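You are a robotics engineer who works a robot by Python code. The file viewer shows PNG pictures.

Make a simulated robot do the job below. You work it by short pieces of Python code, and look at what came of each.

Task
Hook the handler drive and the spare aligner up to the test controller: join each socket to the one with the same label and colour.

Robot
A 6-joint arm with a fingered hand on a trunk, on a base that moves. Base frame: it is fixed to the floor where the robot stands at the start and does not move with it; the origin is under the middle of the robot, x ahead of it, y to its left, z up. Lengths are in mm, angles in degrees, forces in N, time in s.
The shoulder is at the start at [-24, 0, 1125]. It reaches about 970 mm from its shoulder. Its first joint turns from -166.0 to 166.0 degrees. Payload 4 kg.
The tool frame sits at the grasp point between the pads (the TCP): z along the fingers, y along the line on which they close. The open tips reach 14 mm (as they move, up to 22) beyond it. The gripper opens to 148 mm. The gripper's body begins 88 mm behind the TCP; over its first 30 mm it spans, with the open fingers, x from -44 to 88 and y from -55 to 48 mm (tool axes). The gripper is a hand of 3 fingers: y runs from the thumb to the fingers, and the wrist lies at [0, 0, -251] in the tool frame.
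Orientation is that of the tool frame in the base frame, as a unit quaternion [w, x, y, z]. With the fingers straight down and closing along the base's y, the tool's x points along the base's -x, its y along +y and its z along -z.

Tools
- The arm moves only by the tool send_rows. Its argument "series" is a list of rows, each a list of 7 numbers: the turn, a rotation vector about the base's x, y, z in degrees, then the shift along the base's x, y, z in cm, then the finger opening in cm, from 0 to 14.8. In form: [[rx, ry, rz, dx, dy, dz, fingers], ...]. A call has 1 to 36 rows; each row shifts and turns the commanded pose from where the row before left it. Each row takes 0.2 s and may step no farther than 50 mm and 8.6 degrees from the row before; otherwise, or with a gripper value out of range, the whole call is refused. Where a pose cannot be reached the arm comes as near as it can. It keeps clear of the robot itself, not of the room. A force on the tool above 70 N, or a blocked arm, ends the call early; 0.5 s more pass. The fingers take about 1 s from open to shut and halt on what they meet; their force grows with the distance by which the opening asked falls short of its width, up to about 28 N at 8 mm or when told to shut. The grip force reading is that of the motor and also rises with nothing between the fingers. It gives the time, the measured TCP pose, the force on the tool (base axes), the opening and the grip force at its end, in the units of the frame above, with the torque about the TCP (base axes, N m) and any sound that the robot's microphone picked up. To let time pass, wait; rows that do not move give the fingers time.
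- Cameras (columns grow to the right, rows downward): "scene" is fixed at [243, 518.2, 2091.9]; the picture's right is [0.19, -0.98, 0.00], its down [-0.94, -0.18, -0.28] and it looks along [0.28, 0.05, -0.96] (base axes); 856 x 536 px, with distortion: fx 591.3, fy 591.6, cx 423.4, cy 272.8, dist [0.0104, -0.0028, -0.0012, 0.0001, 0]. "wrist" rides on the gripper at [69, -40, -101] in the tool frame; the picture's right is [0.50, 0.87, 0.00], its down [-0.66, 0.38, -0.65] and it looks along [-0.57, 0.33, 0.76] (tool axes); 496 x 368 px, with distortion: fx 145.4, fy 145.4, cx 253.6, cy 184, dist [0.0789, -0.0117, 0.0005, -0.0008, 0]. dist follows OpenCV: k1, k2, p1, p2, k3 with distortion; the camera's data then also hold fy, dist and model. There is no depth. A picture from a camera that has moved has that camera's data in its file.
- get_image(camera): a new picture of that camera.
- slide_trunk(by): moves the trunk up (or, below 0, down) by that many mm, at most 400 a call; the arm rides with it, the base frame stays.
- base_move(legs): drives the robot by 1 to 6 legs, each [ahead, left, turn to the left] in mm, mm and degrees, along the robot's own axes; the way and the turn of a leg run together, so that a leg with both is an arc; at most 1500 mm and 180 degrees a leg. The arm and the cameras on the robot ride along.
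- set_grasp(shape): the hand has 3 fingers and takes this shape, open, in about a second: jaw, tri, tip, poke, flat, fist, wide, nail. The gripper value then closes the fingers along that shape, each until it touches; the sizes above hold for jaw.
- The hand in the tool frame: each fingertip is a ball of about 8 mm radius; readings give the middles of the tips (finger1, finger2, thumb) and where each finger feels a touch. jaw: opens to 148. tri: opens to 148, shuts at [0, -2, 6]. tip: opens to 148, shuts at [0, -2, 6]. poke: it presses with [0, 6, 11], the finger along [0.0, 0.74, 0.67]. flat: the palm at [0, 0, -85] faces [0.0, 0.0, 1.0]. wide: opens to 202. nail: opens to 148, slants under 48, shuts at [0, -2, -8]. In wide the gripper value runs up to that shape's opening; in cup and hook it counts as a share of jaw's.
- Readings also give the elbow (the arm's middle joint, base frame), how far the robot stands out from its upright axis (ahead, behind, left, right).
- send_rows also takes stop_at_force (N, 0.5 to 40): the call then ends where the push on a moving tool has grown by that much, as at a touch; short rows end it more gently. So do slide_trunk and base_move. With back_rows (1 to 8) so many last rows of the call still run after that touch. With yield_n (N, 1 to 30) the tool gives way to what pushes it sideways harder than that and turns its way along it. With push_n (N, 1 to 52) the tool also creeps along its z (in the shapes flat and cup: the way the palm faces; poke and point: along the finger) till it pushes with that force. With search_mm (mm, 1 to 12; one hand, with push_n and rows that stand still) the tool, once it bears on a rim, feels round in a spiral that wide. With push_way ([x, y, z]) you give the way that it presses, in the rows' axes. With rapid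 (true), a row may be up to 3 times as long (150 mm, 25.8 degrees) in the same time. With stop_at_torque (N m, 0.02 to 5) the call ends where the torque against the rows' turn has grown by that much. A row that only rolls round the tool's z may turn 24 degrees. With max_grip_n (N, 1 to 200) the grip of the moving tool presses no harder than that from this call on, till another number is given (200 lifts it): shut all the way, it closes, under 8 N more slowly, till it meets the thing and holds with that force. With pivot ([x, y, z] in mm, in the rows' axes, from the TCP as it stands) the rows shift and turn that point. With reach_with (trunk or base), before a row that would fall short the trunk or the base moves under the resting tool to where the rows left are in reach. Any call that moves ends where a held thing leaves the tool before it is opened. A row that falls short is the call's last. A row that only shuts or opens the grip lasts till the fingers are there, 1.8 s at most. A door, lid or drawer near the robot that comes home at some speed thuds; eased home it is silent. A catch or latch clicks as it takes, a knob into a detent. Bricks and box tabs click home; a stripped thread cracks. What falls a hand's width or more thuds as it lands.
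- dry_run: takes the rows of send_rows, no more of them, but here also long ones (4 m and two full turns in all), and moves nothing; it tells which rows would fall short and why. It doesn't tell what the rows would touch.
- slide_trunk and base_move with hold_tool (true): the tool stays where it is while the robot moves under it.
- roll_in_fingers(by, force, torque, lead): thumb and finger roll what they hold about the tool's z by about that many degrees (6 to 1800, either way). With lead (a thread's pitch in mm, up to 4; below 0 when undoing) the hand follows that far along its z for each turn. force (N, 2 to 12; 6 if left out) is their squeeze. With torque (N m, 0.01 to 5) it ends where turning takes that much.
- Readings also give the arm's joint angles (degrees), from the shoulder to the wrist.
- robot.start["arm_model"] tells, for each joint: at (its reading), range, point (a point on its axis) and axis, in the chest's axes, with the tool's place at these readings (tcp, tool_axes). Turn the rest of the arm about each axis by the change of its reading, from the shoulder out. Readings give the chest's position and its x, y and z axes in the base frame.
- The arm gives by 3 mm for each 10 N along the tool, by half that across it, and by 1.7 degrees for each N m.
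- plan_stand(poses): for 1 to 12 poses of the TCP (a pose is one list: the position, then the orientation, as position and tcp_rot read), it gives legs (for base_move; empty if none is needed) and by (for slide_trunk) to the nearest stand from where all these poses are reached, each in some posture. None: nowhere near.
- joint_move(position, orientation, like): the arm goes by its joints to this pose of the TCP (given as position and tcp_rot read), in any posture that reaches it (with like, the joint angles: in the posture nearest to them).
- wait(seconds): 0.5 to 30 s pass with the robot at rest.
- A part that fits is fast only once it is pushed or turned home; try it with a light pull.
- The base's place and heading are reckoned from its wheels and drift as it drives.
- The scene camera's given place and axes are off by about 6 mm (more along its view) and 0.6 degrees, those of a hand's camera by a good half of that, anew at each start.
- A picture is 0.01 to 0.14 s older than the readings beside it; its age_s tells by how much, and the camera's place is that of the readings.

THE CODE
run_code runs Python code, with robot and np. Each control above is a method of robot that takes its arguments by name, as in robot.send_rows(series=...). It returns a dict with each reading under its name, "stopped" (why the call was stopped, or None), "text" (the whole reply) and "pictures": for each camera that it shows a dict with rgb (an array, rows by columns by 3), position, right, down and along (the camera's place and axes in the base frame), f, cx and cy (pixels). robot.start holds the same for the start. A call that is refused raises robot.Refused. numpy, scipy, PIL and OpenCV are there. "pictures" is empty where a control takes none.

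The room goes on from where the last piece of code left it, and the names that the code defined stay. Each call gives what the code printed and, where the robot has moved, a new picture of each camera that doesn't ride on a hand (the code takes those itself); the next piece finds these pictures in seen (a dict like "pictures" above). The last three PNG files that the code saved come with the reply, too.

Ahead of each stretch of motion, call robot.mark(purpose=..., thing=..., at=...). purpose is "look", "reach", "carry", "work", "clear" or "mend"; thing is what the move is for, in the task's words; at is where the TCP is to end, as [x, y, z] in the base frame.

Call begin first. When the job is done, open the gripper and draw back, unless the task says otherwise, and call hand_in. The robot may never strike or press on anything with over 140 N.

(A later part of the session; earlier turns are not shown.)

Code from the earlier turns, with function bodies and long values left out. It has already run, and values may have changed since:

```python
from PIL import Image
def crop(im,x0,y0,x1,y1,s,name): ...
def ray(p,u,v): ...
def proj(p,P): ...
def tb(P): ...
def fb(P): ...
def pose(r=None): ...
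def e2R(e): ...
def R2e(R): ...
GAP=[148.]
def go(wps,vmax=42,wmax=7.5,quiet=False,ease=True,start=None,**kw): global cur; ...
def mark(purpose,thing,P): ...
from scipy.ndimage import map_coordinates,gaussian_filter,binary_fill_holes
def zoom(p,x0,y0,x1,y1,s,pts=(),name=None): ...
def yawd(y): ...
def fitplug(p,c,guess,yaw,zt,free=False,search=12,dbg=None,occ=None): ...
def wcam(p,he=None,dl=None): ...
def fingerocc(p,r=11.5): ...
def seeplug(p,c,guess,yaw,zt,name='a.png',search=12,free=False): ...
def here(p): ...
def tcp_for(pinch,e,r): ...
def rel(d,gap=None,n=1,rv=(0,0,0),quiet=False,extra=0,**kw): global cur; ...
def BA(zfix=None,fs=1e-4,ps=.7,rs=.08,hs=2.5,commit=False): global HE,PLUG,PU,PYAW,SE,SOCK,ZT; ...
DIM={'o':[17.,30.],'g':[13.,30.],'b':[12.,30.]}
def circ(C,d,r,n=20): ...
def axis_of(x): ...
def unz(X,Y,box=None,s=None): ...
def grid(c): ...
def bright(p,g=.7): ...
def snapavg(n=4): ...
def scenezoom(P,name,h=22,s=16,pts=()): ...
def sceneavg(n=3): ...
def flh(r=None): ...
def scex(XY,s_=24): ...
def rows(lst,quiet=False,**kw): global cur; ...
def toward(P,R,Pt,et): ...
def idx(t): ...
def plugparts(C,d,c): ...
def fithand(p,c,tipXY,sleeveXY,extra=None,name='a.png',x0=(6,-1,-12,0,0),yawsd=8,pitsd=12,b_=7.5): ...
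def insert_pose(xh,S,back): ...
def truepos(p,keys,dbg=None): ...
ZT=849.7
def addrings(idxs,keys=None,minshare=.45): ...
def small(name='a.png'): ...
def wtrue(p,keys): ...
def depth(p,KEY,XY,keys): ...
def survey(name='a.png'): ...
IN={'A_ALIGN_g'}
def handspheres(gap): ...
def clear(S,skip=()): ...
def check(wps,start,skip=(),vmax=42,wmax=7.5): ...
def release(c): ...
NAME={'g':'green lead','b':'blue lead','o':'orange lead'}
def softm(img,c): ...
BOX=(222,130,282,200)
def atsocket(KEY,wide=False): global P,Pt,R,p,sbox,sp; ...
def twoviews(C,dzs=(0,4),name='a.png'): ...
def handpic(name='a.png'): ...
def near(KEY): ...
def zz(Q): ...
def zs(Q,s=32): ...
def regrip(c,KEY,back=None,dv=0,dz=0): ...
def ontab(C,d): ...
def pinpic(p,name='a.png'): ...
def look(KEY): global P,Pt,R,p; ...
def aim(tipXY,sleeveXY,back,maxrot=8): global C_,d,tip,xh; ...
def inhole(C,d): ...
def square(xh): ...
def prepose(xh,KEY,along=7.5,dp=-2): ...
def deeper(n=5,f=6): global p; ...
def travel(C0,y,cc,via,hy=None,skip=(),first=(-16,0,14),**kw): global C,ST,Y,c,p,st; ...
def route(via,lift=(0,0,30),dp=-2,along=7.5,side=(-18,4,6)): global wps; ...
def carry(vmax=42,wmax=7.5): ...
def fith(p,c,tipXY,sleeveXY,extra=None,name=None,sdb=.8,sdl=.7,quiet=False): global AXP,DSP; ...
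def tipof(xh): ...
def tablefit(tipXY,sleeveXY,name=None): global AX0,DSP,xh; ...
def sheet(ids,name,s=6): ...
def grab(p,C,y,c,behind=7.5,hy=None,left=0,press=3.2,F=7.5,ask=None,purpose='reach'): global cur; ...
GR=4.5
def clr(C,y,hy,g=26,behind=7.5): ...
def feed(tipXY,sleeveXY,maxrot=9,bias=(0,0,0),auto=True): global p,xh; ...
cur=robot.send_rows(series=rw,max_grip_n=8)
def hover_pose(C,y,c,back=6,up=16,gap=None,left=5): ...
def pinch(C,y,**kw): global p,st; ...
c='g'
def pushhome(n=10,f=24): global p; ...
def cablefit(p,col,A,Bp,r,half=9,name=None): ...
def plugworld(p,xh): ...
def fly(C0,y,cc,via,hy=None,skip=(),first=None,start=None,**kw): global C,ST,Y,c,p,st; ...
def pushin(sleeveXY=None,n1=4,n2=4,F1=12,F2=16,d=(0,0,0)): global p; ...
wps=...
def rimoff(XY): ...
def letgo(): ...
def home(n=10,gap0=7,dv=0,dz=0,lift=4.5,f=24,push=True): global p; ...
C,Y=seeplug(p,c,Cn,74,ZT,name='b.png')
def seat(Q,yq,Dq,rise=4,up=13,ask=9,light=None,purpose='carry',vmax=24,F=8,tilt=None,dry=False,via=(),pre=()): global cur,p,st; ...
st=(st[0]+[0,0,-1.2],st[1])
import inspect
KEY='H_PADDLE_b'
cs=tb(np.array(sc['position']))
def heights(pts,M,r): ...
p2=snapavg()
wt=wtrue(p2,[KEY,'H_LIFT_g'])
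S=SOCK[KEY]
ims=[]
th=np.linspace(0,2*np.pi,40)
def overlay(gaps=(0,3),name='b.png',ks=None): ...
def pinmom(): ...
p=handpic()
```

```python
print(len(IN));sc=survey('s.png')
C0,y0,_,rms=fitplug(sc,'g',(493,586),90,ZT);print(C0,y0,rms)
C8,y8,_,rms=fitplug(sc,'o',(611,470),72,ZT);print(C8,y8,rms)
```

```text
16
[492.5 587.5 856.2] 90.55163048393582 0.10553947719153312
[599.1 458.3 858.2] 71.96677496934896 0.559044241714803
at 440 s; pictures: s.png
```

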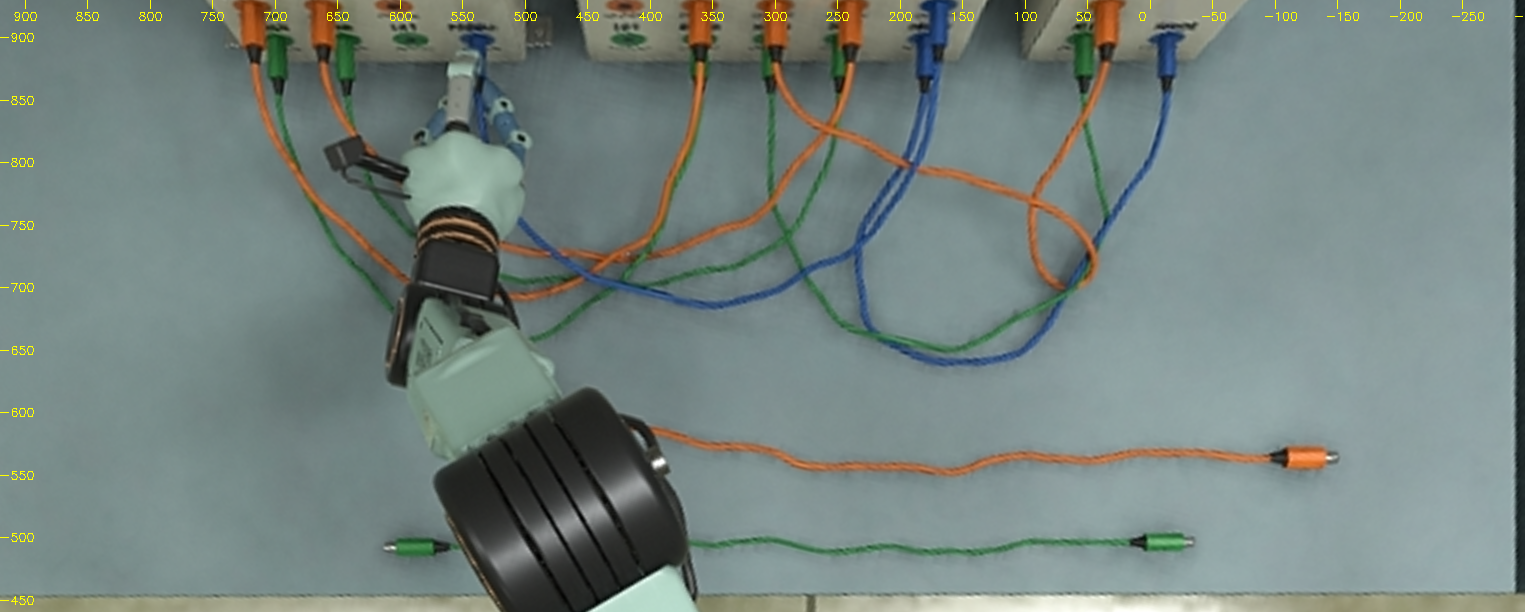

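```python
GT=51
travel(C0,90.3,'g',[(765,538,958,14,54),(590,560,938,62,52)],gap=26)
print(pose()[0],R2e(pose()[1]))
```

```text
16 rows; joint step,err,min q5,q 16.0 0.0 33.0 [-17.  32. 138. -78. -48.  68.] {'panel': 22, 'table': 16, 'plugs': 48}
t 444.9 P [487.8 574.1 887.6] F [-0.9  0.4 -0.6] T [0.02, 0.02, 0.0] gap 24.4 gf 0.0 stop None 
  tips [[17.3, 9.4, 5.7], [-17.8, 9.6, 5.8], [0.0, -19.3, 5.8]] q [-17.3, 32.6, 0.0, 139.2, -76.3, -49.0, 65.8] {"joints allow a turn about the tool's z of": [100.0, -240.0]}
plug [491.9 589.1 856.2] 90.7 [] 0.061
[487.8 574.1 887.6] [90.3 51.2  4.1]
at 445 s; pictures: scene, b.png, w.png
```

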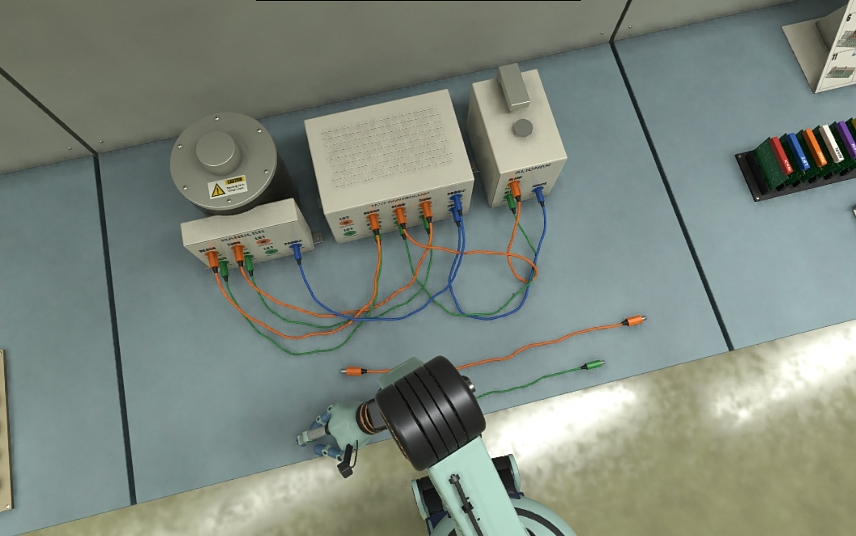

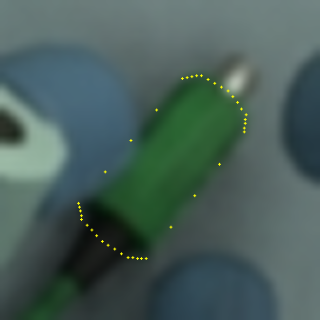

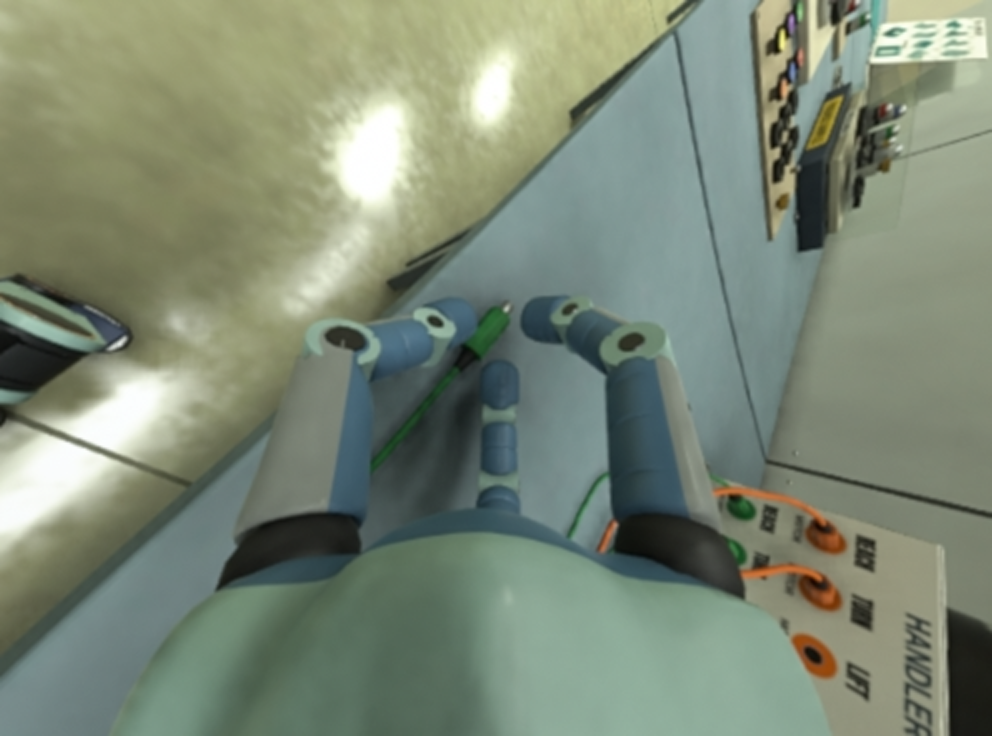

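```python
KEY='H_LIFT_g';GAP[0]=24
sc=sceneavg()
print(cablefit(sc,'g',(660,550),(666,585),2,half=12).round(1).tolist());print(cablefit(sc,'g',(666,585),(715,632),2,half=12).round(1).tolist())
pinch(C,90.5,ask=15,press=3.2,F=8,behind=6.5)
```

```text
[[662.2, 549.6, 5.0], [662.6, 554.6, 4.1], [663.0, 559.6, 4.6], [663.3, 564.6, 3.8], [664.3, 569.6, 3.6], [664.8, 574.5, 3.9], [665.6, 579.5, 3.5], [666.9, 584.3, 3.7]]
[[666.8, 584.2, 3.9], [669.2, 588.9, 4.0], [671.9, 593.3, 4.8], [675.0, 597.3, 5.0], [678.2, 601.2, 4.6], [681.5, 604.9, 4.4], [684.8, 608.7, 4.8], [688.6, 612.0, 4.4], [692.5, 615.1, 4.7], [696.5, 618.2, 4.7], [700.5, 621.3, 4.6], [704.6, 624.2, 4.2], [708.5, 627.4, 5.0], [712.0, 630.9, 4.6]]
t 446.7 P [494.6 582.4 866.9] F [-1.5 -0.1  3.5] T [0.03, 0.04, -0.02] gap 18.8 gf 8.8 stop None 
  tips [[6.6, 4.2, 1.7], [-10.1, 8.2, 3.8], [0.1, -15.5, 4.1]] q [-18.2, 36.6, 0.0, 136.1, -75.9, -48.9, 65.5] {'touch': [[2.7, 4.4, 10.4], [-8.1, 2.6, 3.4], [-3.0, -12.0, 7.4]], "joints allow a turn about the tool's z of": [100.0, -230.0]}
tips flh [array([ 6.1, -0.3,  5.2]), array([  0.2, -12.2,  -6. ]), array([-1.3, 13.5, -8.6])] touch [array([11. , -2.5, -2.6]), array([-0.7, -6.3, -6.6]), array([  0.7,   8.9, -11.3])]
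at 447 s; pictures: scene, a.png
```

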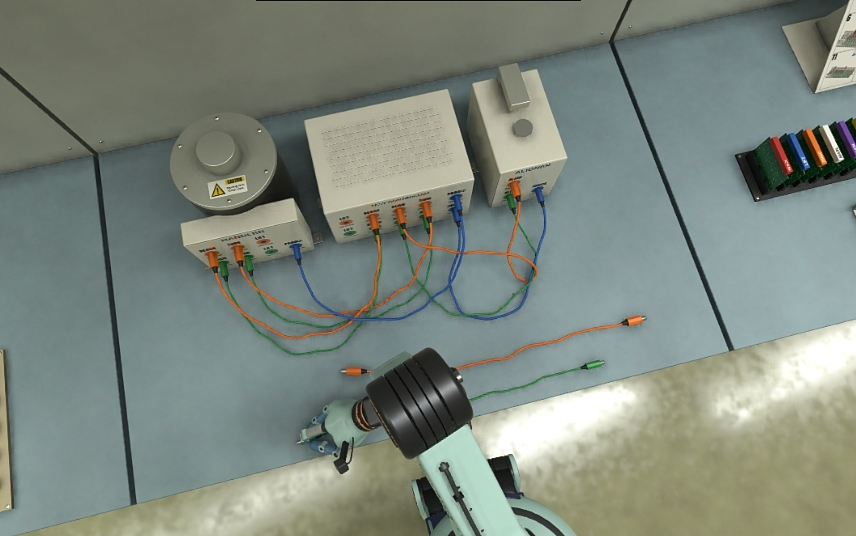

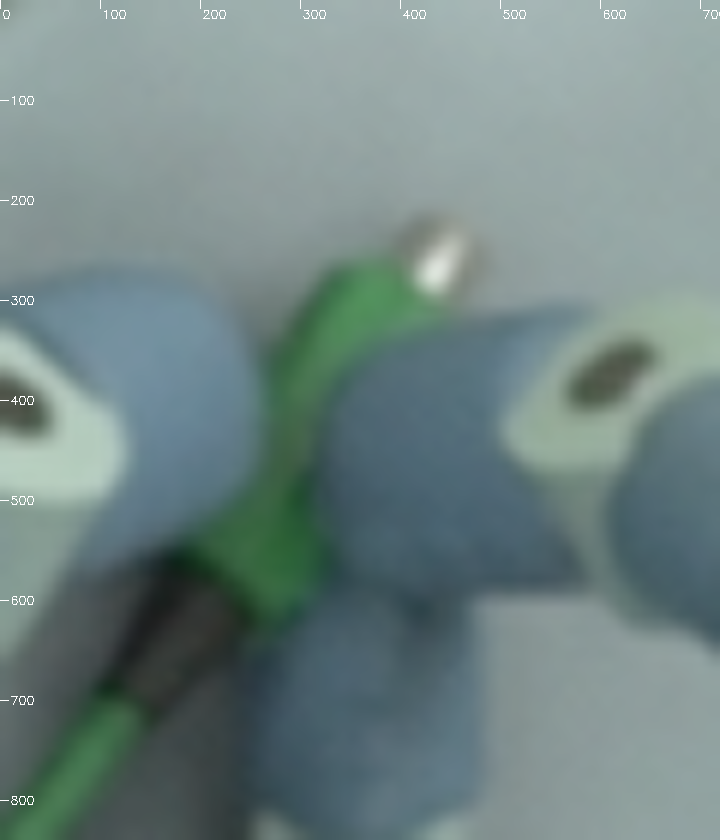

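```python
tablefit((460,228),(125,703))
seat((667,584),53,4,up=14,tilt=49,vmax=24,via=[(570,586,876,68)],dry=True)
```

```text
centre [  8.1   0.7 -10.2] yaw,pitch [4.  2.2] dSP 2.3 nose [32.8  2.4 -9.2] axis at pinch [  0.1 -10.5] from rear 7.2 res [-0.5  0.5  0.4 -0.4  0.3  0.   0.4  0.2  1.9  0.4  0.6]
[666.7 581.9 866.1] [48.8 49.   4.5] 12 (np.float64(6.0), np.float64(0.0), np.float64(39.0), array([-22.,  37., 127., -33., -39.,  70.])) {'panel': 197, 'table': 2, 'plugs': 146}
[[493. 583. 865.  90.  51.   4.   9.]
 [498. 583. 875.  87.  51.   4.   9.]
 [514. 583. 876.  81.  50.   4.   9.]
 [540. 585. 876.  75.  49.   4.   9.]
 [567. 586. 876.  69.  49.   4.   9.]
 [592. 586. 876.  64.  49.   4.   9.]
 [620. 584. 877.  59.  49.   4.   9.]
 [645. 583. 877.  55.  49.   4.   9.]
 [661. 582. 877.  51.  49.   4.   9.]
 [667. 582. 872.  49.  49.   4.   9.]]
at 447 s; pictures: none, as the robot has not moved
```

```python
seat((667,584),53,4,up=14,tilt=49,vmax=20,via=[(570,586,876,68)])
```

```text
[666.7 581.9 866.1] [48.8 49.   4.5] 14 (np.float64(5.0), np.float64(0.0), np.float64(39.0), array([-22.,  37., 127., -33., -39.,  70.])) {'panel': 197, 'table': 1, 'plugs': 146}
t 449.9 P [668.5 580.5 867.6] F [2.7 0.3 3.7] T [0.04, 0.01, 0.0] gap 17.2 gf 0.0 stop None 
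  tips [[9.4, 5.3, 4.3], [-11.0, 9.9, 4.6], [-0.1, -14.9, 5.4]] q [-21.9, 37.5, 0.0, 126.3, -34.1, -40.2, 70.1] {'touch': [[4.2, 4.3, 8.9], [-7.8, 3.8, 5.0], [-3.8, -13.8, 10.8]], "joints allow a turn about the tool's z of": [100.0, -240.0]}
tips flh [array([9.9, 0.1, 6. ]), array([  0.9, -14.1,  -6.4]), array([-0.2, 12.9, -9.3])] touch [array([10.6, -1.6, -0.7]), array([ 1.1, -7.2, -6.9]), array([  2.5,  10.1, -14.6])]
at 450 s; pictures: scene, a.png
```

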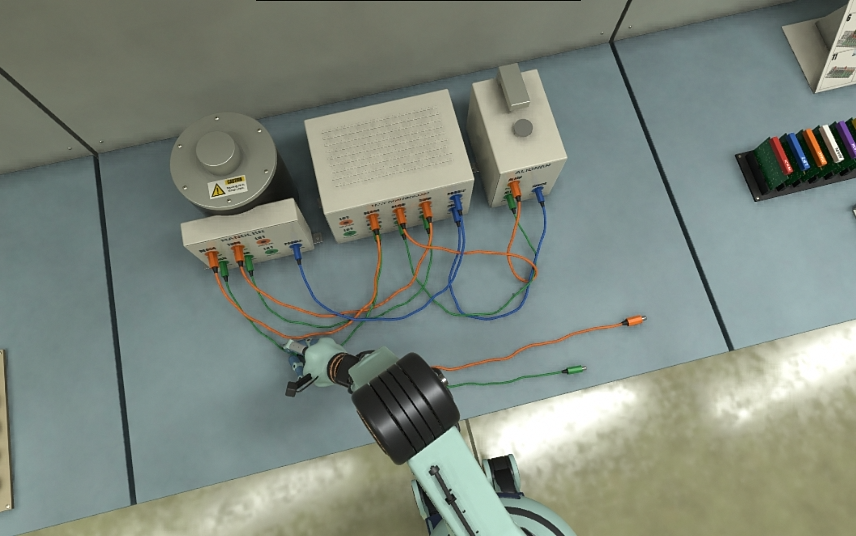

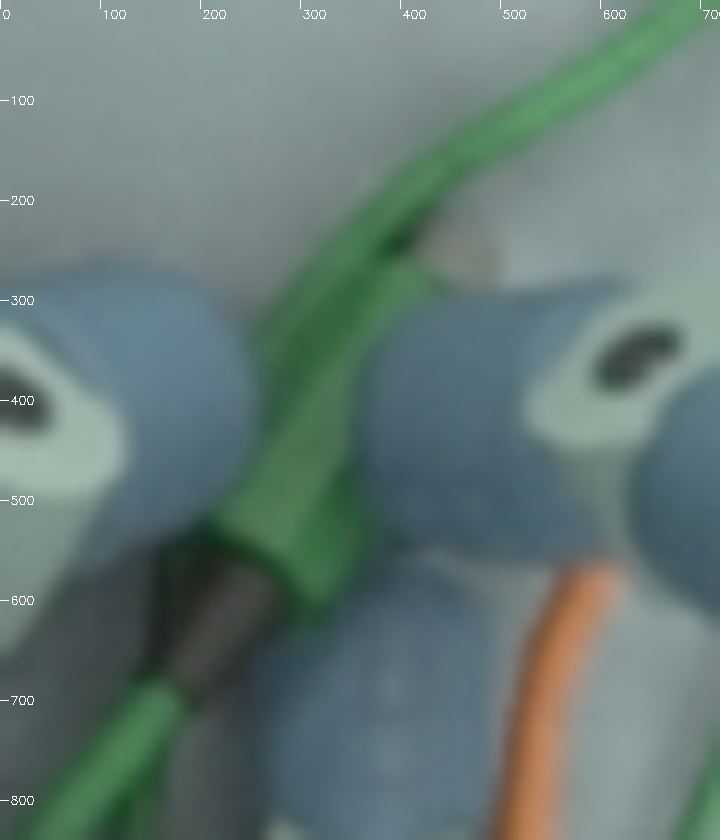

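```python
AX0=np.array([-.6,-8.0]);xh=fith(p,c,(478,230),(172,688),name='b.png',sdb=1.5)
```

```text
centre [10.  -0.2 -8.3] yaw,pitch [ 2.3 -2.1] dSP 0.0 nose [34.8  0.8 -9.2] axis at pinch [-0.6 -8. ] from rear 5.3 res [ 0.   0.  -0.  -0.   0.   0.   0.2 -0.1  0. ]
at 450 s; pictures: b.png
```

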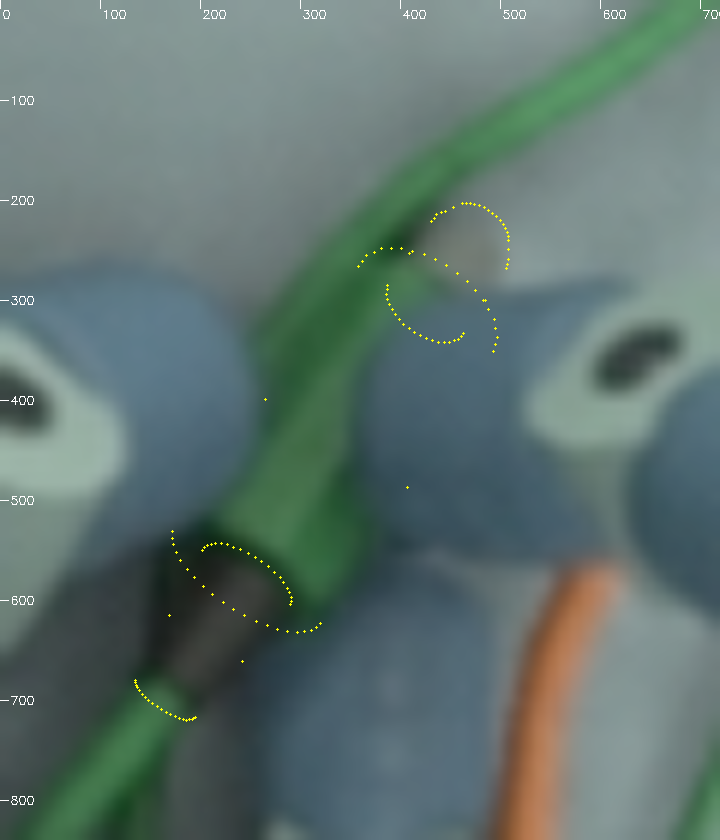

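```python
mark('carry',NAME[c],SOCK[KEY]+[-43,0,9])
rows([([0,0,0],9.5)]*2,max_grip_n=8);p=handpic()
```

```text
t 450.9 P [668.9 580.7 867.7] F [1.3 0.9 2.9] T [0.06, -0.07, -0.01] gap 16.2 gf 7.7 stop None 
  tips [[9.4, 5.3, 4.3], [-10.4, 8.6, 5.2], [-0.2, -14.1, 5.8]] q [-21.9, 37.5, 0.0, 126.2, -34.2, -40.2, 70.1] {'mean force': [0.45, 0.53, 2.99], 'touch': [[5.6, 6.4, 11.4], [-6.5, 4.2, 5.5], [-2.9, -9.5, 3.7]], "joints allow a turn about the tool's z of": [100.0, -240.0]}
tips flh [array([9.9, 0.1, 6. ]), array([  1.3, -12.6,  -6.9]), array([ 0.3, 12.1, -9.3])] touch [array([13.9, -2.7, -0.4]), array([ 2.3, -6.9, -6.1]), array([-1.4,  6.8, -8. ])]
at 451 s; pictures: scene, a.png
```

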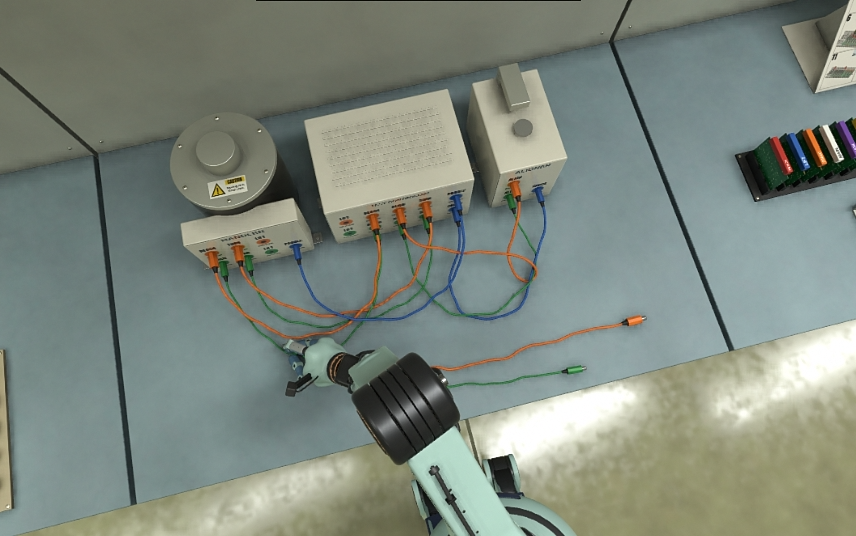

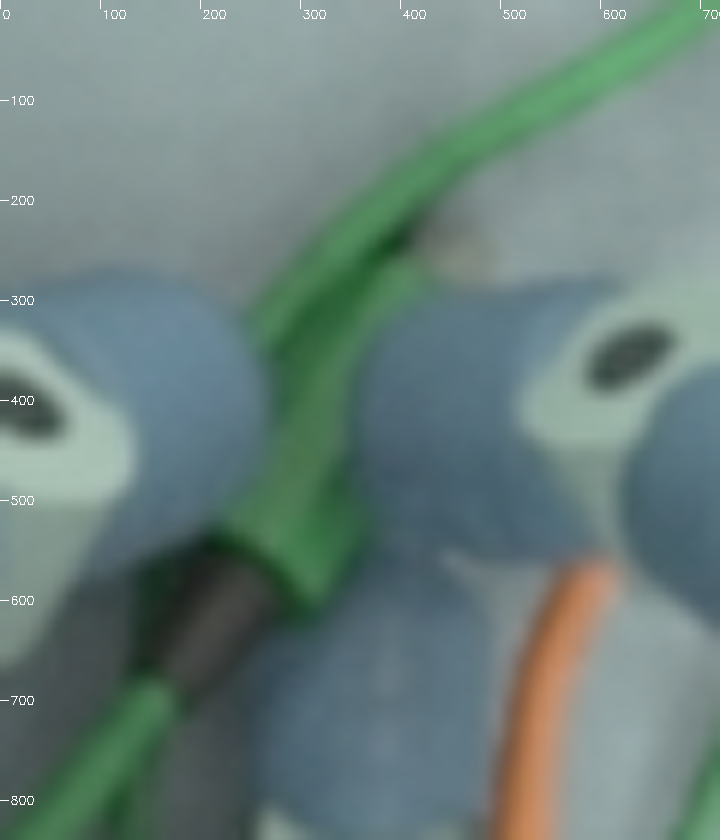

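```python
xh=np.array([9.8,0,-8.6,1.5,-4.]);DSP=0;GAP[0]=9.5
j,cl=route([(712,580,965,24,54),(775,582,955,6,56)],lift=(0,-1,32),dp=0,side=(-20,0,8),along=9)
if cl['plugs']>=3:
    go(wps,40,8.0,start=st,max_grip_n=8.5);flh();look(KEY)
```

```text
[839.8 588.3 912.5] [-1.5 57.   0. ]
12 rows; joint step,err,min q5,q 17.0 0.0 33.0 [-36.  46.  97.  60. -39.  25.] {'panel': 23, 'table': 8, 'plugs': 7}
t 452.7 P [710.  580.4 963.2] F [ 0.2  0.  -0.2] T [-0.0, 0.01, 0.01] gap 9.7 gf 7.4 stop stopped in row 7: the held thing left the tool; the commanded pose is now the measured one 
  tips [[6.3, 3.2, 3.2], [-7.6, 4.2, 4.2], [0.2, -10.4, 4.4]] q [-31.7, 25.6, 0.0, 127.3, 10.2, -33.4, 53.0] {"joints allow a turn about the tool's z of": [120.0, -220.0], 'stopped in row 7': 'the held thing left the tool; the commanded pose is now the measured one'}
tips flh [array([6.8, 0.4, 3.7]), array([ 0.7, -7.4, -6.1]), array([ 0.5,  9.1, -6.7])] touch []
true [710.2 577.2 963.7] [-0.1 -2.1  0.1] ['H_LIFT_o'] [0.1 0.2]
at 453 s; pictures: scene, a.png
```

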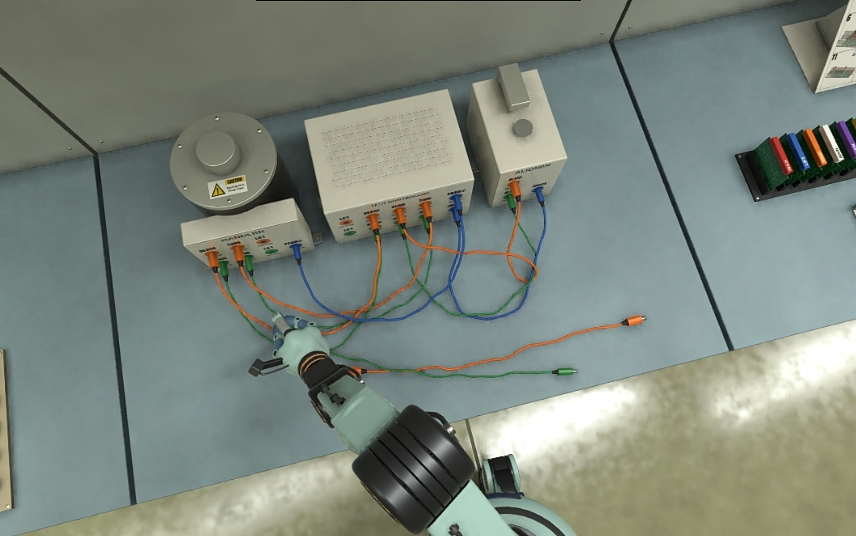

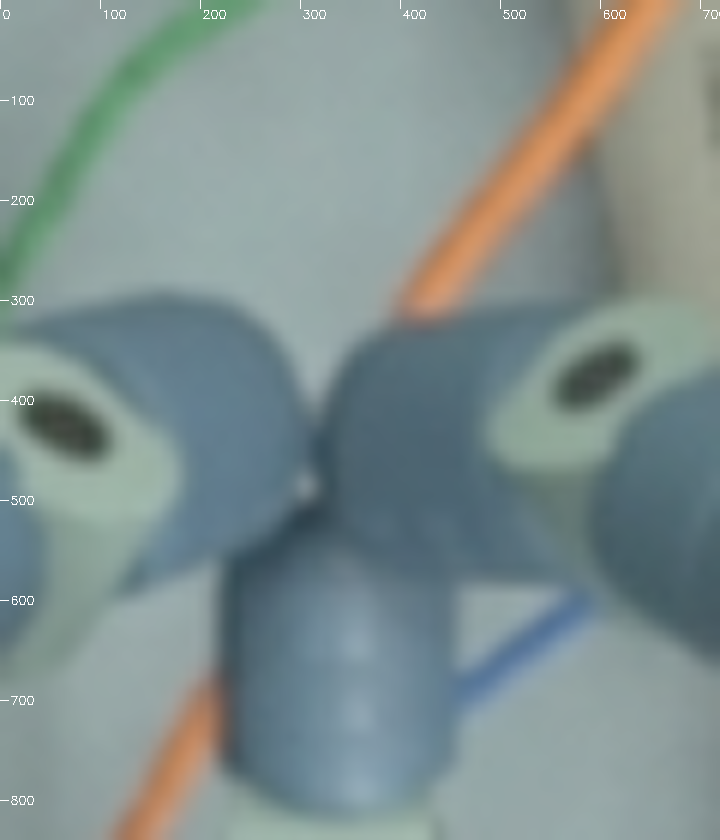

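```python
p=snapavg();crop(p['rgb'],0,0,496,368,2.5,'w.png');sc=survey('s.png');print(cur['text'][-400:])
```

```text
allow a turn about the tool's z of: [120.0, -220.0]
trunk travel left (down, up): [-275.0, 42.0]
robot x, y, heading: [88.2, 352.4, 25.4]
stands out: [506.0, 278.0, 393.0, 260.0]
chest position: [38.4, 327.0, 1129.2]
chest axes: [[0.8969, 0.4221, -0.1321], [-0.4258, 0.9048, 0.0002], [0.1196, 0.0561, 0.9912]]
stopped in row 7: the held thing left the tool; the commanded pose is now the measured one
at 453 s; pictures: w.png, s.png
```

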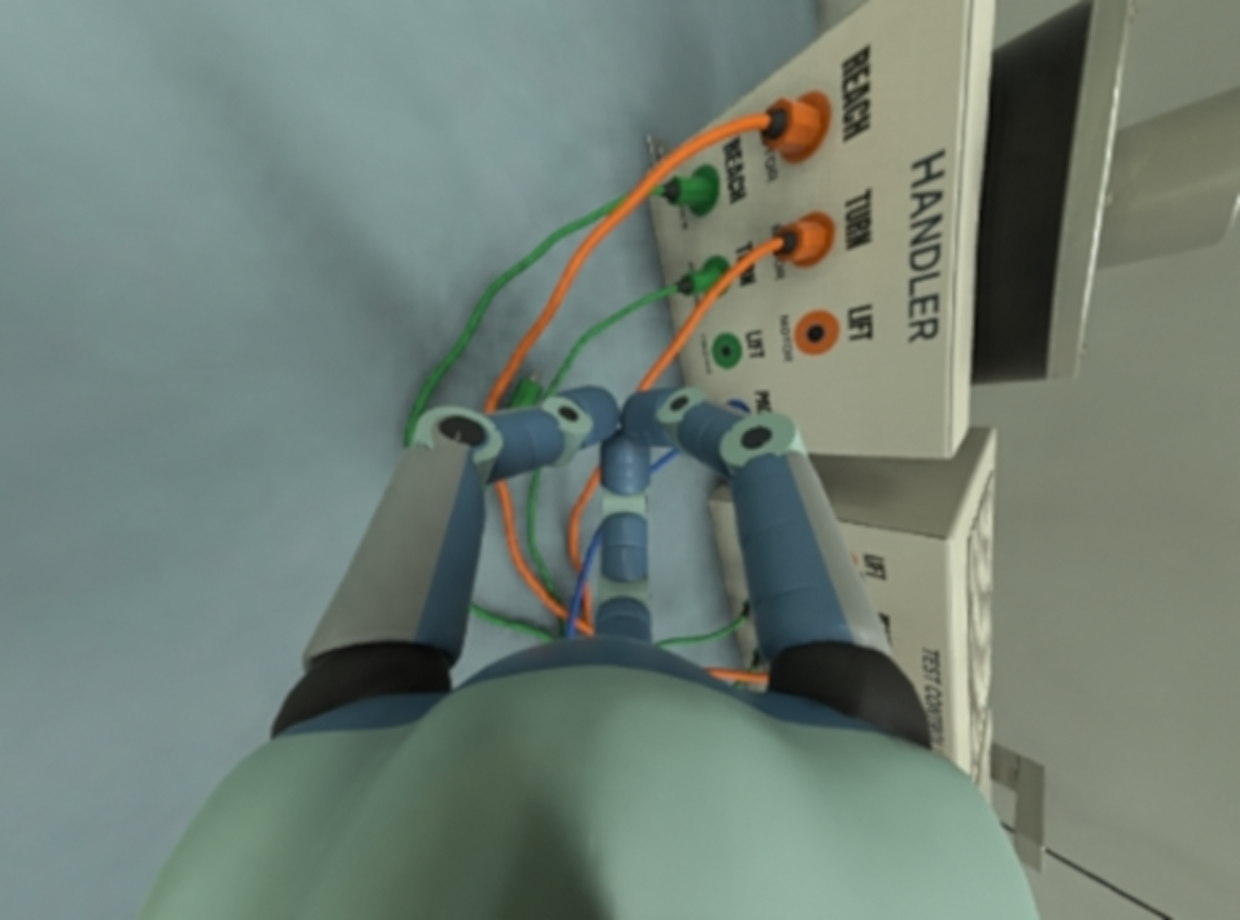

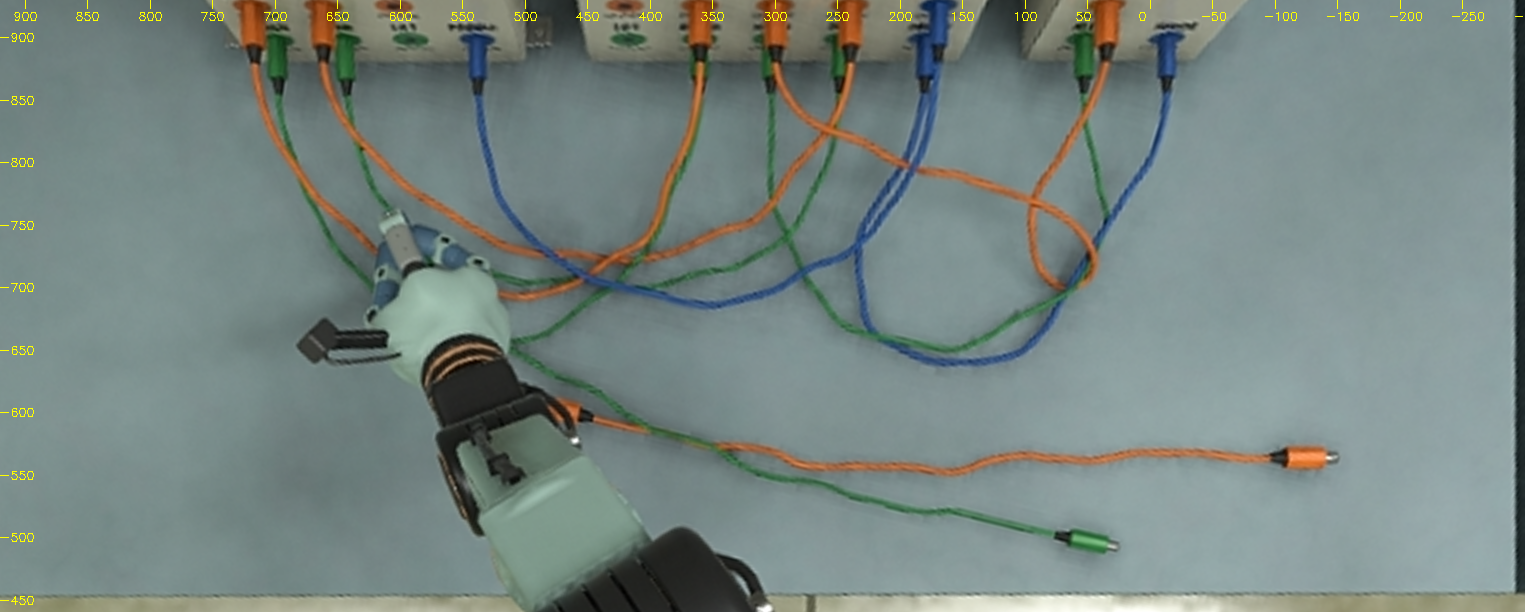

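```python
w=wcam(p)
def wpt(w,px,py,z):
    o,d=ray(w,px,py);o=tb(o);d=tb(d);return o+d*(z-o[2])/d[2]
for z in (6.5,12): print(wpt(w,537/2.5,376/2.5,ZT+z),wpt(w,530/2.5,385/2.5,ZT+z),wpt(w,522/2.5,405/2.5,ZT+z))
crop(p['rgb'],170,120,270,220,9,'w.png')
```

```text
[743.6 603.6 856.2] [737.2 599.7 856.2] [728.1 589.9 856.2]
[740.5 603.7 861.7] [734.3 599.9 861.7] [725.4 590.5 861.7]
at 453 s; pictures: w.png
```

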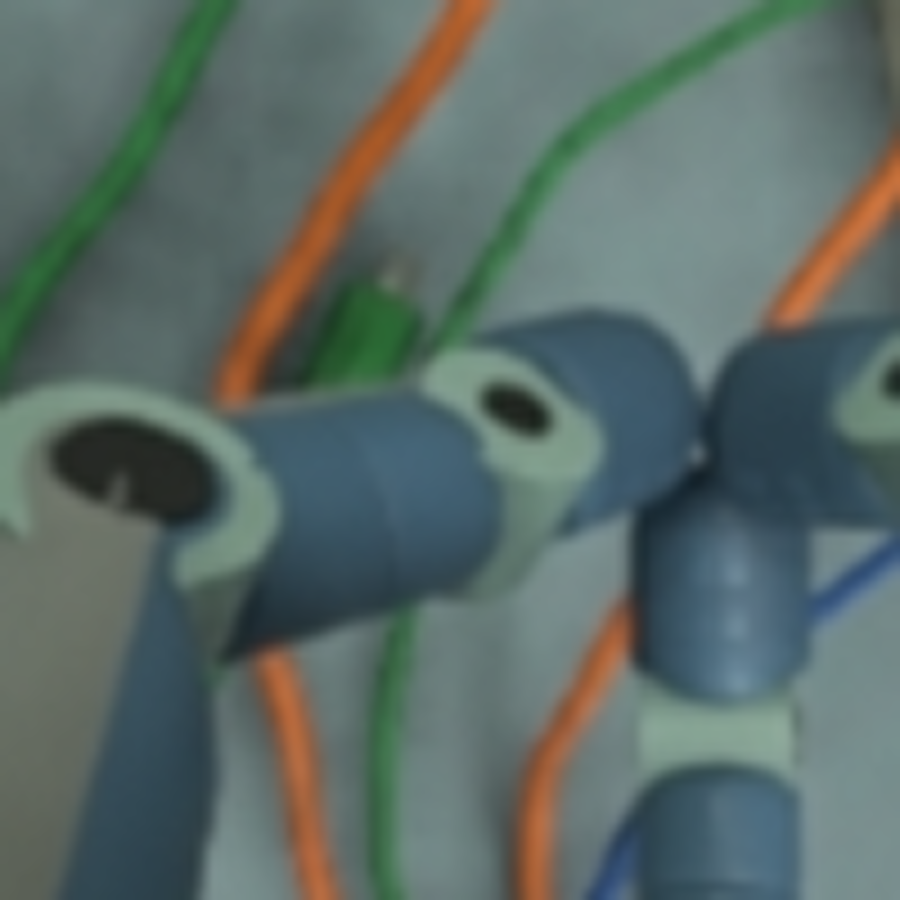

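```python
w1=w;GT=47
Ph,eh,gh=hover_pose(np.array([727,589,ZT+6.5]),45,'g',up=42,left=3,gap=30);P0,R0=pose();GAP[0]=9.7
wps=[((P0+Ph)/2+[-4,-3,4],((R2e(R0)[0]+45)/2,50,3),26),(Ph,eh,gh,.8)]
print(Ph);check(wps,(P0,R0));mark('mend',NAME['g'],Ph);go(wps,start=(P0,R0))
p=snapavg();crop(p['rgb'],150,90,350,290,5,'w.png')
```

```text
[717.8 582.7 913.1]
5 rows; joint step,err,min q5,q 14.0 0.0 28.0 [-22.  32. 119. -40. -28.  82.] {'panel': 139, 'table': 41, 'plugs': 90}
t 454.2 P [719.3 583.1 912.8] F [-0.3 -0.5  1.3] T [-0.01, 0.0, -0.03] gap 30.0 gf 0.1 stop None 
  tips [[19.5, 11.2, 6.3], [-19.7, 10.2, 5.7], [-0.2, -23.2, 6.0]] q [-21.9, 32.1, 0.0, 119.3, -40.3, -27.4, 82.0] {"joints allow a turn about the tool's z of": [90.0, -250.0]}
at 454 s; pictures: scene, w.png
```

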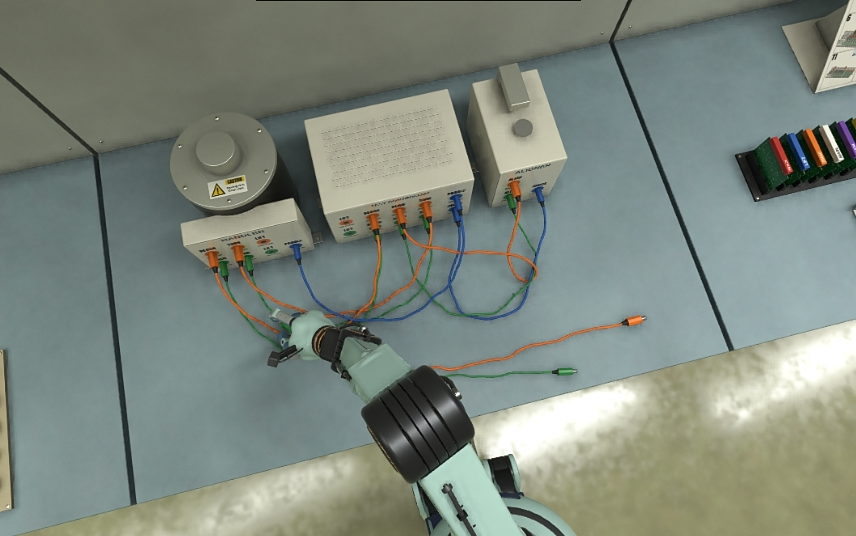

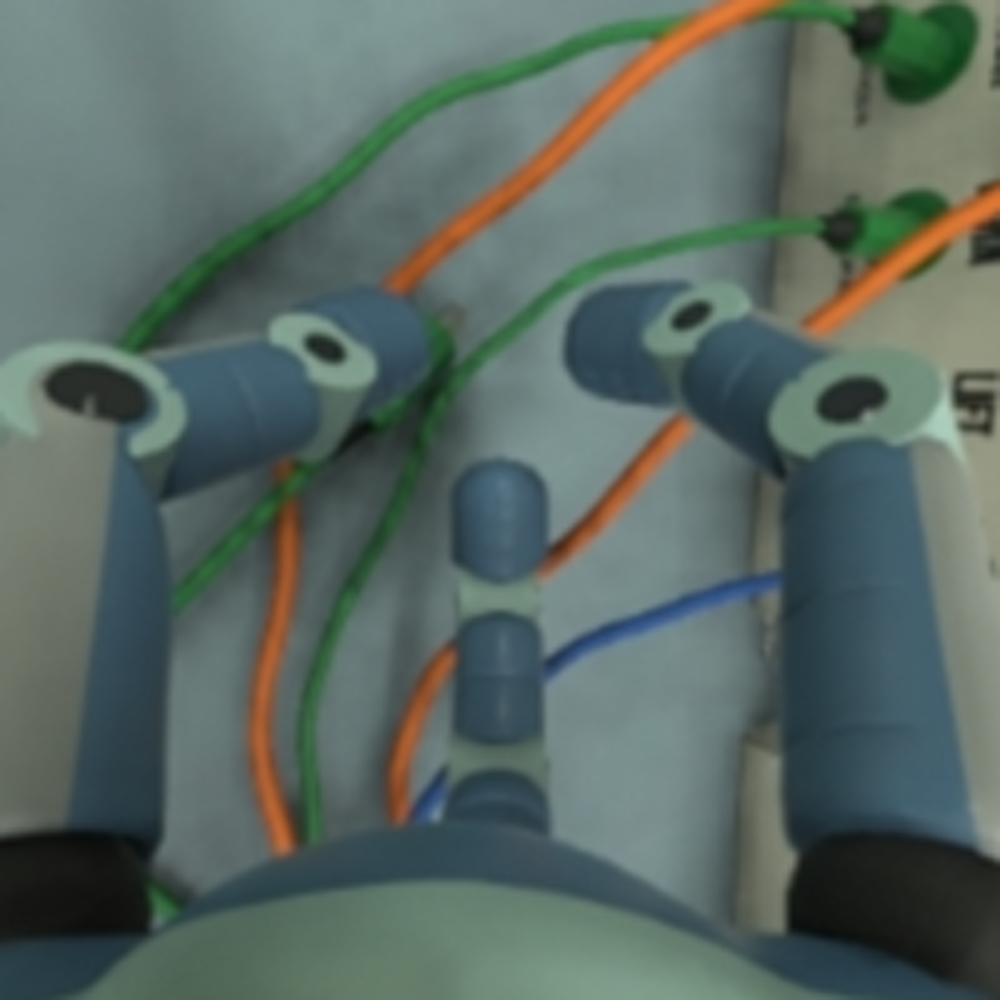

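```python
w2=wcam(p)
def tri(lst):
    A=np.zeros((3,3));b=np.zeros(3);L=[]
    for w_,x,y in lst:
        o,d=ray(w_,x,y);o=tb(o);d=tb(d);d=d/np.linalg.norm(d);M=np.eye(3)-np.outer(d,d);A+=M;b+=M@o;L.append((o,M))
    X=np.linalg.solve(A,b);return X-[0,0,ZT],[round(np.linalg.norm(M@(X-o)),1) for o,M in L]
print('pin',tri([(w1,170+398/9-.5,120+268/9-.5),(w2,150+453/5-.5,90+316/5-.5)]))
for z in (4,6.5,10,14):
    print(z,'pin',wpt(w2,150+453/5-.5,90+316/5-.5,ZT+z)[:2],wpt(w1,170+398/9-.5,120+268/9-.5,ZT+z)[:2],'sleeve end',wpt(w2,150+333/5-.5,90+450/5-.5,ZT+z)[:2],'cross',wpt(w2,150+290/5-.5,90+487/5-.5,ZT+z)[:2])
def hts(pts,col,r,wv):
    M=softm(wv['rgb'],col);out=[]
    for u,v,_ in pts:
        P0=np.array([u,v,ZT+r]);hs=np.arange(-4,70,.5);Q=P0+(cs-P0)/(cs[2]-P0[2])*hs[:,None]
        uv=proj(wv,fb(Q));m=map_coordinates(M,[uv[:,1],uv[:,0]],order=1);segs=[];i=0
        while i<len(m):
            if m[i]>.3:
                j=i
                while j<len(m) and m[j]>.15:j+=1
                k=(m[i:j]**2@np.arange(i,j))/(m[i:j]**2).sum();segs.append((Q[int(round(k))]-[0,0,ZT]).round(0).tolist());i=j
            i+=1
        out.append(segs)
    return out
# older scene picture in which the cables are not hidden
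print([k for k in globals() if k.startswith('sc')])
```

```text
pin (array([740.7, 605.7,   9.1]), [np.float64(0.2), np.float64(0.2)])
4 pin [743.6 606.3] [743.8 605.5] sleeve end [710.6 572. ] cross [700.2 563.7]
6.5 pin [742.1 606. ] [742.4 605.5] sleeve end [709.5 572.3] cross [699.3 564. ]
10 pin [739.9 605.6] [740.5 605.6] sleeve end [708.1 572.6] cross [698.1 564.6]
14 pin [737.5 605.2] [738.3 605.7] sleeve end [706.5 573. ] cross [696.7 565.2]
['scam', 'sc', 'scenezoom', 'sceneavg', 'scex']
at 454 s; pictures: none, as the robot has not moved
```

```python
C=np.array([726.6,590.8,ZT+6.5]);Y=44.6
pf=lambda X:np.array([(X-C)@yawd(Y),(X-C)@yawd(Y+90),X[2]-ZT]).round(0).tolist()
v2=lambda x,y,z:wpt(w2,150+x/5-.5,90+y/5-.5,ZT+z)
print('TURN green',[pf(v2(x,y,2)) for x,y in [(510,330),(470,368),(440,405),(425,440),(408,483),(385,535),(350,595),(320,665)]])
for z in (5,10,15,20): print('orange REACH',z,[pf(v2(x,y,z)) for x,y in [(395,285),(287,465),(288,530),(275,620)]])
print('orange REACH (earlier triangulation)',[pf(np.array([a,b,ZT+h])) for a,b,h in [(707.2,595.1,19.7),(714,603.7,22.2),(721.9,613.3,29.7),(730,622,37)]])
for z in (10,20,30,40): print('orange TURN',z,[pf(v2(x,y,z)) for x,y in [(680,428),(610,505),(555,560),(440,665),(400,760)]])
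o=cablefit(sc,'o',(735,510),(790,600),2.7,half=12);print([pf(np.array(s[0])+[0,0,ZT]) for s in hts(o,'o',2.7,w2) if len(s)==1],[[pf(np.array(q)+[0,0,ZT]) for q in s] for s in hts(o,'o',2.7,w2) if len(s)>1])
```

```text
TURN green [[36.0, -16.0, 2.0], [18.0, -15.0, 2.0], [5.0, -16.0, 2.0], [-5.0, -19.0, 2.0], [-16.0, -24.0, 2.0], [-30.0, -29.0, 2.0], [-47.0, -32.0, 2.0], [-64.0, -39.0, 2.0]]
orange REACH 5 [[15.0, 15.0, 5.0], [-35.0, 4.0, 5.0], [-45.0, -7.0, 5.0], [-62.0, -20.0, 5.0]]
orange REACH 10 [[13.0, 17.0, 10.0], [-36.0, 5.0, 10.0], [-46.0, -5.0, 10.0], [-62.0, -18.0, 10.0]]
orange REACH 15 [[10.0, 18.0, 15.0], [-36.0, 7.0, 15.0], [-46.0, -3.0, 15.0], [-62.0, -15.0, 15.0]]
orange REACH 20 [[8.0, 19.0, 20.0], [-37.0, 9.0, 20.0], [-47.0, -1.0, 20.0], [-62.0, -13.0, 20.0]]
orange REACH (earlier triangulation) [[-11.0, 17.0, 20.0], [0.0, 18.0, 22.0], [12.0, 19.0, 30.0], [24.0, 20.0, 37.0]]
orange TURN 10 [[61.0, -81.0, 10.0], [24.0, -77.0, 10.0], [-2.0, -72.0, 10.0], [-46.0, -62.0, 10.0], [-70.0, -70.0, 10.0]]
orange TURN 20 [[54.0, -73.0, 20.0], [18.0, -68.0, 20.0], [-6.0, -64.0, 20.0], [-47.0, -55.0, 20.0], [-69.0, -63.0, 20.0]]
orange TURN 30 [[46.0, -64.0, 30.0], [13.0, -60.0, 30.0], [-9.0, -56.0, 30.0], [-48.0, -47.0, 30.0], [-69.0, -55.0, 30.0]]
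orange TURN 40 [[39.0, -55.0, 40.0], [8.0, -52.0, 40.0], [-13.0, -48.0, 40.0], [-49.0, -40.0, 40.0], [-68.0, -47.0, 40.0]]
[[-55.0, -59.0, 16.0], [-51.0, -58.0, 18.0], [-47.0, -55.0, 20.0], [-42.0, -53.0, 23.0], [-16.0, -43.0, 46.0], [-12.0, -43.0, 48.0], [-8.0, -41.0, 51.0], [-5.0, -40.0, 54.0], [-1.0, -38.0, 56.0], [4.0, -37.0, 59.0], [7.0, -35.0, 61.0], [11.0, -34.0, 63.0], [15.0, -33.0, 65.0], [19.0, -31.0, 67.0]] []
at 454 s; pictures: none, as the robot has not moved
```

```python
for z in (6,9,12): print(z,[v2(x,y,z)[:2].round(1).tolist() for x,y in [(290,487),(255,522),(222,556),(190,590),(175,606)]])
print(cablefit(sc,'g',(645,503),(610,440),2,half=12).round(1).tolist())
for z in (4,8): print('orange',z,[v2(x,y,z)[:2].round(1).tolist() for x,y in [(288,530),(280,590),(268,660),(262,730),(275,810)]])
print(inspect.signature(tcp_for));print(pose()[0],R2e(pose()[1]))
```

```text
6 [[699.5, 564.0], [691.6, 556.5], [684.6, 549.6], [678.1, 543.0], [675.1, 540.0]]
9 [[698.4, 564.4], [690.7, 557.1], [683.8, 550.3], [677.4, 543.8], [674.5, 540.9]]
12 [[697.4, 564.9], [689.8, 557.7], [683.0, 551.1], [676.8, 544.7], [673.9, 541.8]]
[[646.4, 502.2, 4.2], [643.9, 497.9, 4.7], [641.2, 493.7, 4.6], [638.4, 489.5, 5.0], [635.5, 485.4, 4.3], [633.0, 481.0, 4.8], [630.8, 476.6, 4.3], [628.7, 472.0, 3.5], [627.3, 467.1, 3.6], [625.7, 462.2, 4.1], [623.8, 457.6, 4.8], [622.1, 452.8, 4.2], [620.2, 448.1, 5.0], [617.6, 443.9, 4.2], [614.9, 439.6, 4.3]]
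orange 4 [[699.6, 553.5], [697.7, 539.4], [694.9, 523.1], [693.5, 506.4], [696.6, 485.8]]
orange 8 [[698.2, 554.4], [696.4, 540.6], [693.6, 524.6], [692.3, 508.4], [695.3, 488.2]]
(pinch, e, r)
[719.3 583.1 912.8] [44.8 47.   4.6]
at 454 s; pictures: none, as the robot has not moved
```

```python
e=(28,46,GR);T=tcp_for(np.array([678,544.5,ZT+8.6]),e,15/2+7.3);print(T)
P0,R0=pose();wps=[(T+[12,11,32],(33,46,GR),19),(T+[0,0,9],e,15.5,.6),(T,e,15.5,.35)]
check(wps,(P0,R0));mark('mend',NAME['g'],T);go(wps,30,7.5,start=(P0,R0));flh();st=(T,e2R(e))
p=handpic()
```

```text
[678.9 544.1 867.9]
5 rows; joint step,err,min q5,q 14.0 0.0 28.0 [-26.  35. 130.  -3. -38.  62.] {'panel': 142, 'table': -1, 'plugs': 95}
t 455.5 P [675.1 542.8 868.6] F [ 0.9 -0.1  1. ] T [-0.0, 0.02, 0.0] gap 16.7 gf 0.1 stop None 
  tips [[14.4, 7.5, 6.6], [-13.4, 7.1, 4.7], [-0.2, -15.8, 6.3]] q [-26.2, 34.7, 0.0, 130.5, -3.4, -37.7, 62.1] {'touch': [None, [-20.9, 6.2, 10.8], None], "joints allow a turn about the tool's z of": [110.0, -230.0]}
tips flh [array([15. ,  0.7,  9. ]), array([ -1.1, -12.8,  -9.3]), array([  0.2,  13.6, -10.2])] touch [None, array([ -0.4, -15.8, -18.5]), None]
at 456 s; pictures: scene, a.png
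```

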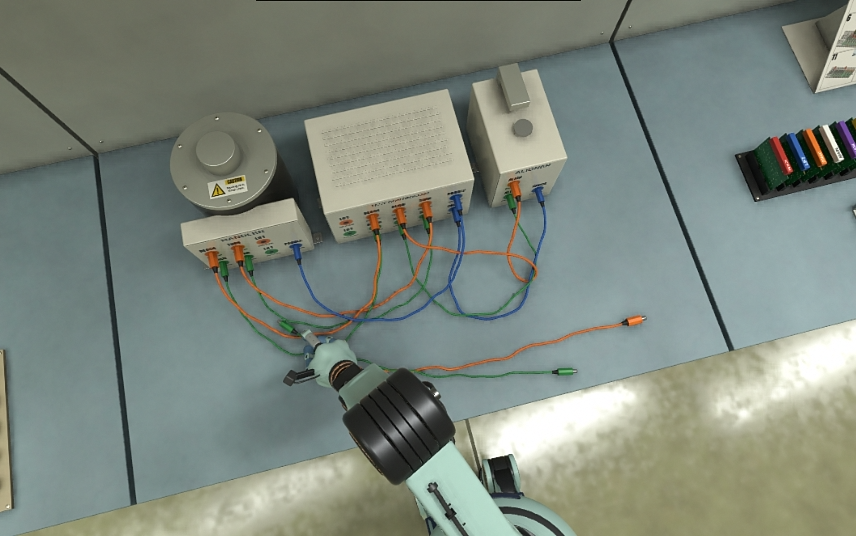

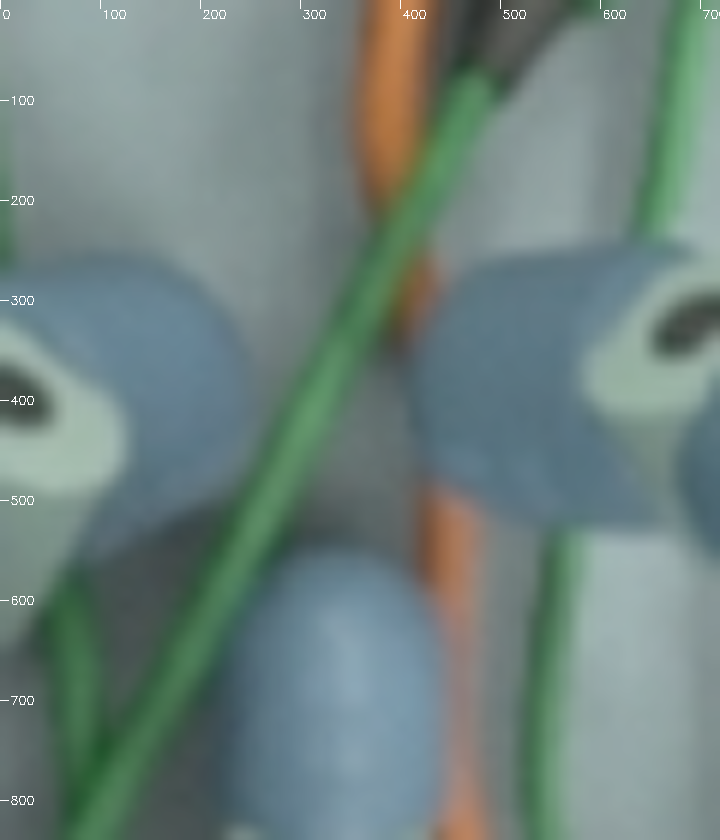

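```python
rows([([0,0,0],0)],max_grip_n=10);p=handpic()
```

```text
t 456.6 P [675.1 542.7 868.4] F [ 0.9 -0.4  0. ] T [0.01, -0.0, -0.01] gap 0.2 gf 0.3 stop None 
  tips [[6.0, 3.2, 7.9], [-8.3, 6.6, 7.0], [0.5, -6.6, 7.9]] q [-26.2, 34.7, 0.0, 130.4, -3.5, -37.6, 62.1] {'mean force': [0.13, -0.33, 0.11], "joints allow a turn about the tool's z of": [110.0, -230.0]}
tips flh [array([10.4,  0.2,  0.7]), array([ 3.3, -9.9, -7.3]), array([ 4.6,  6. , -7. ])] touch []
at 457 s; pictures: scene, a.png
```

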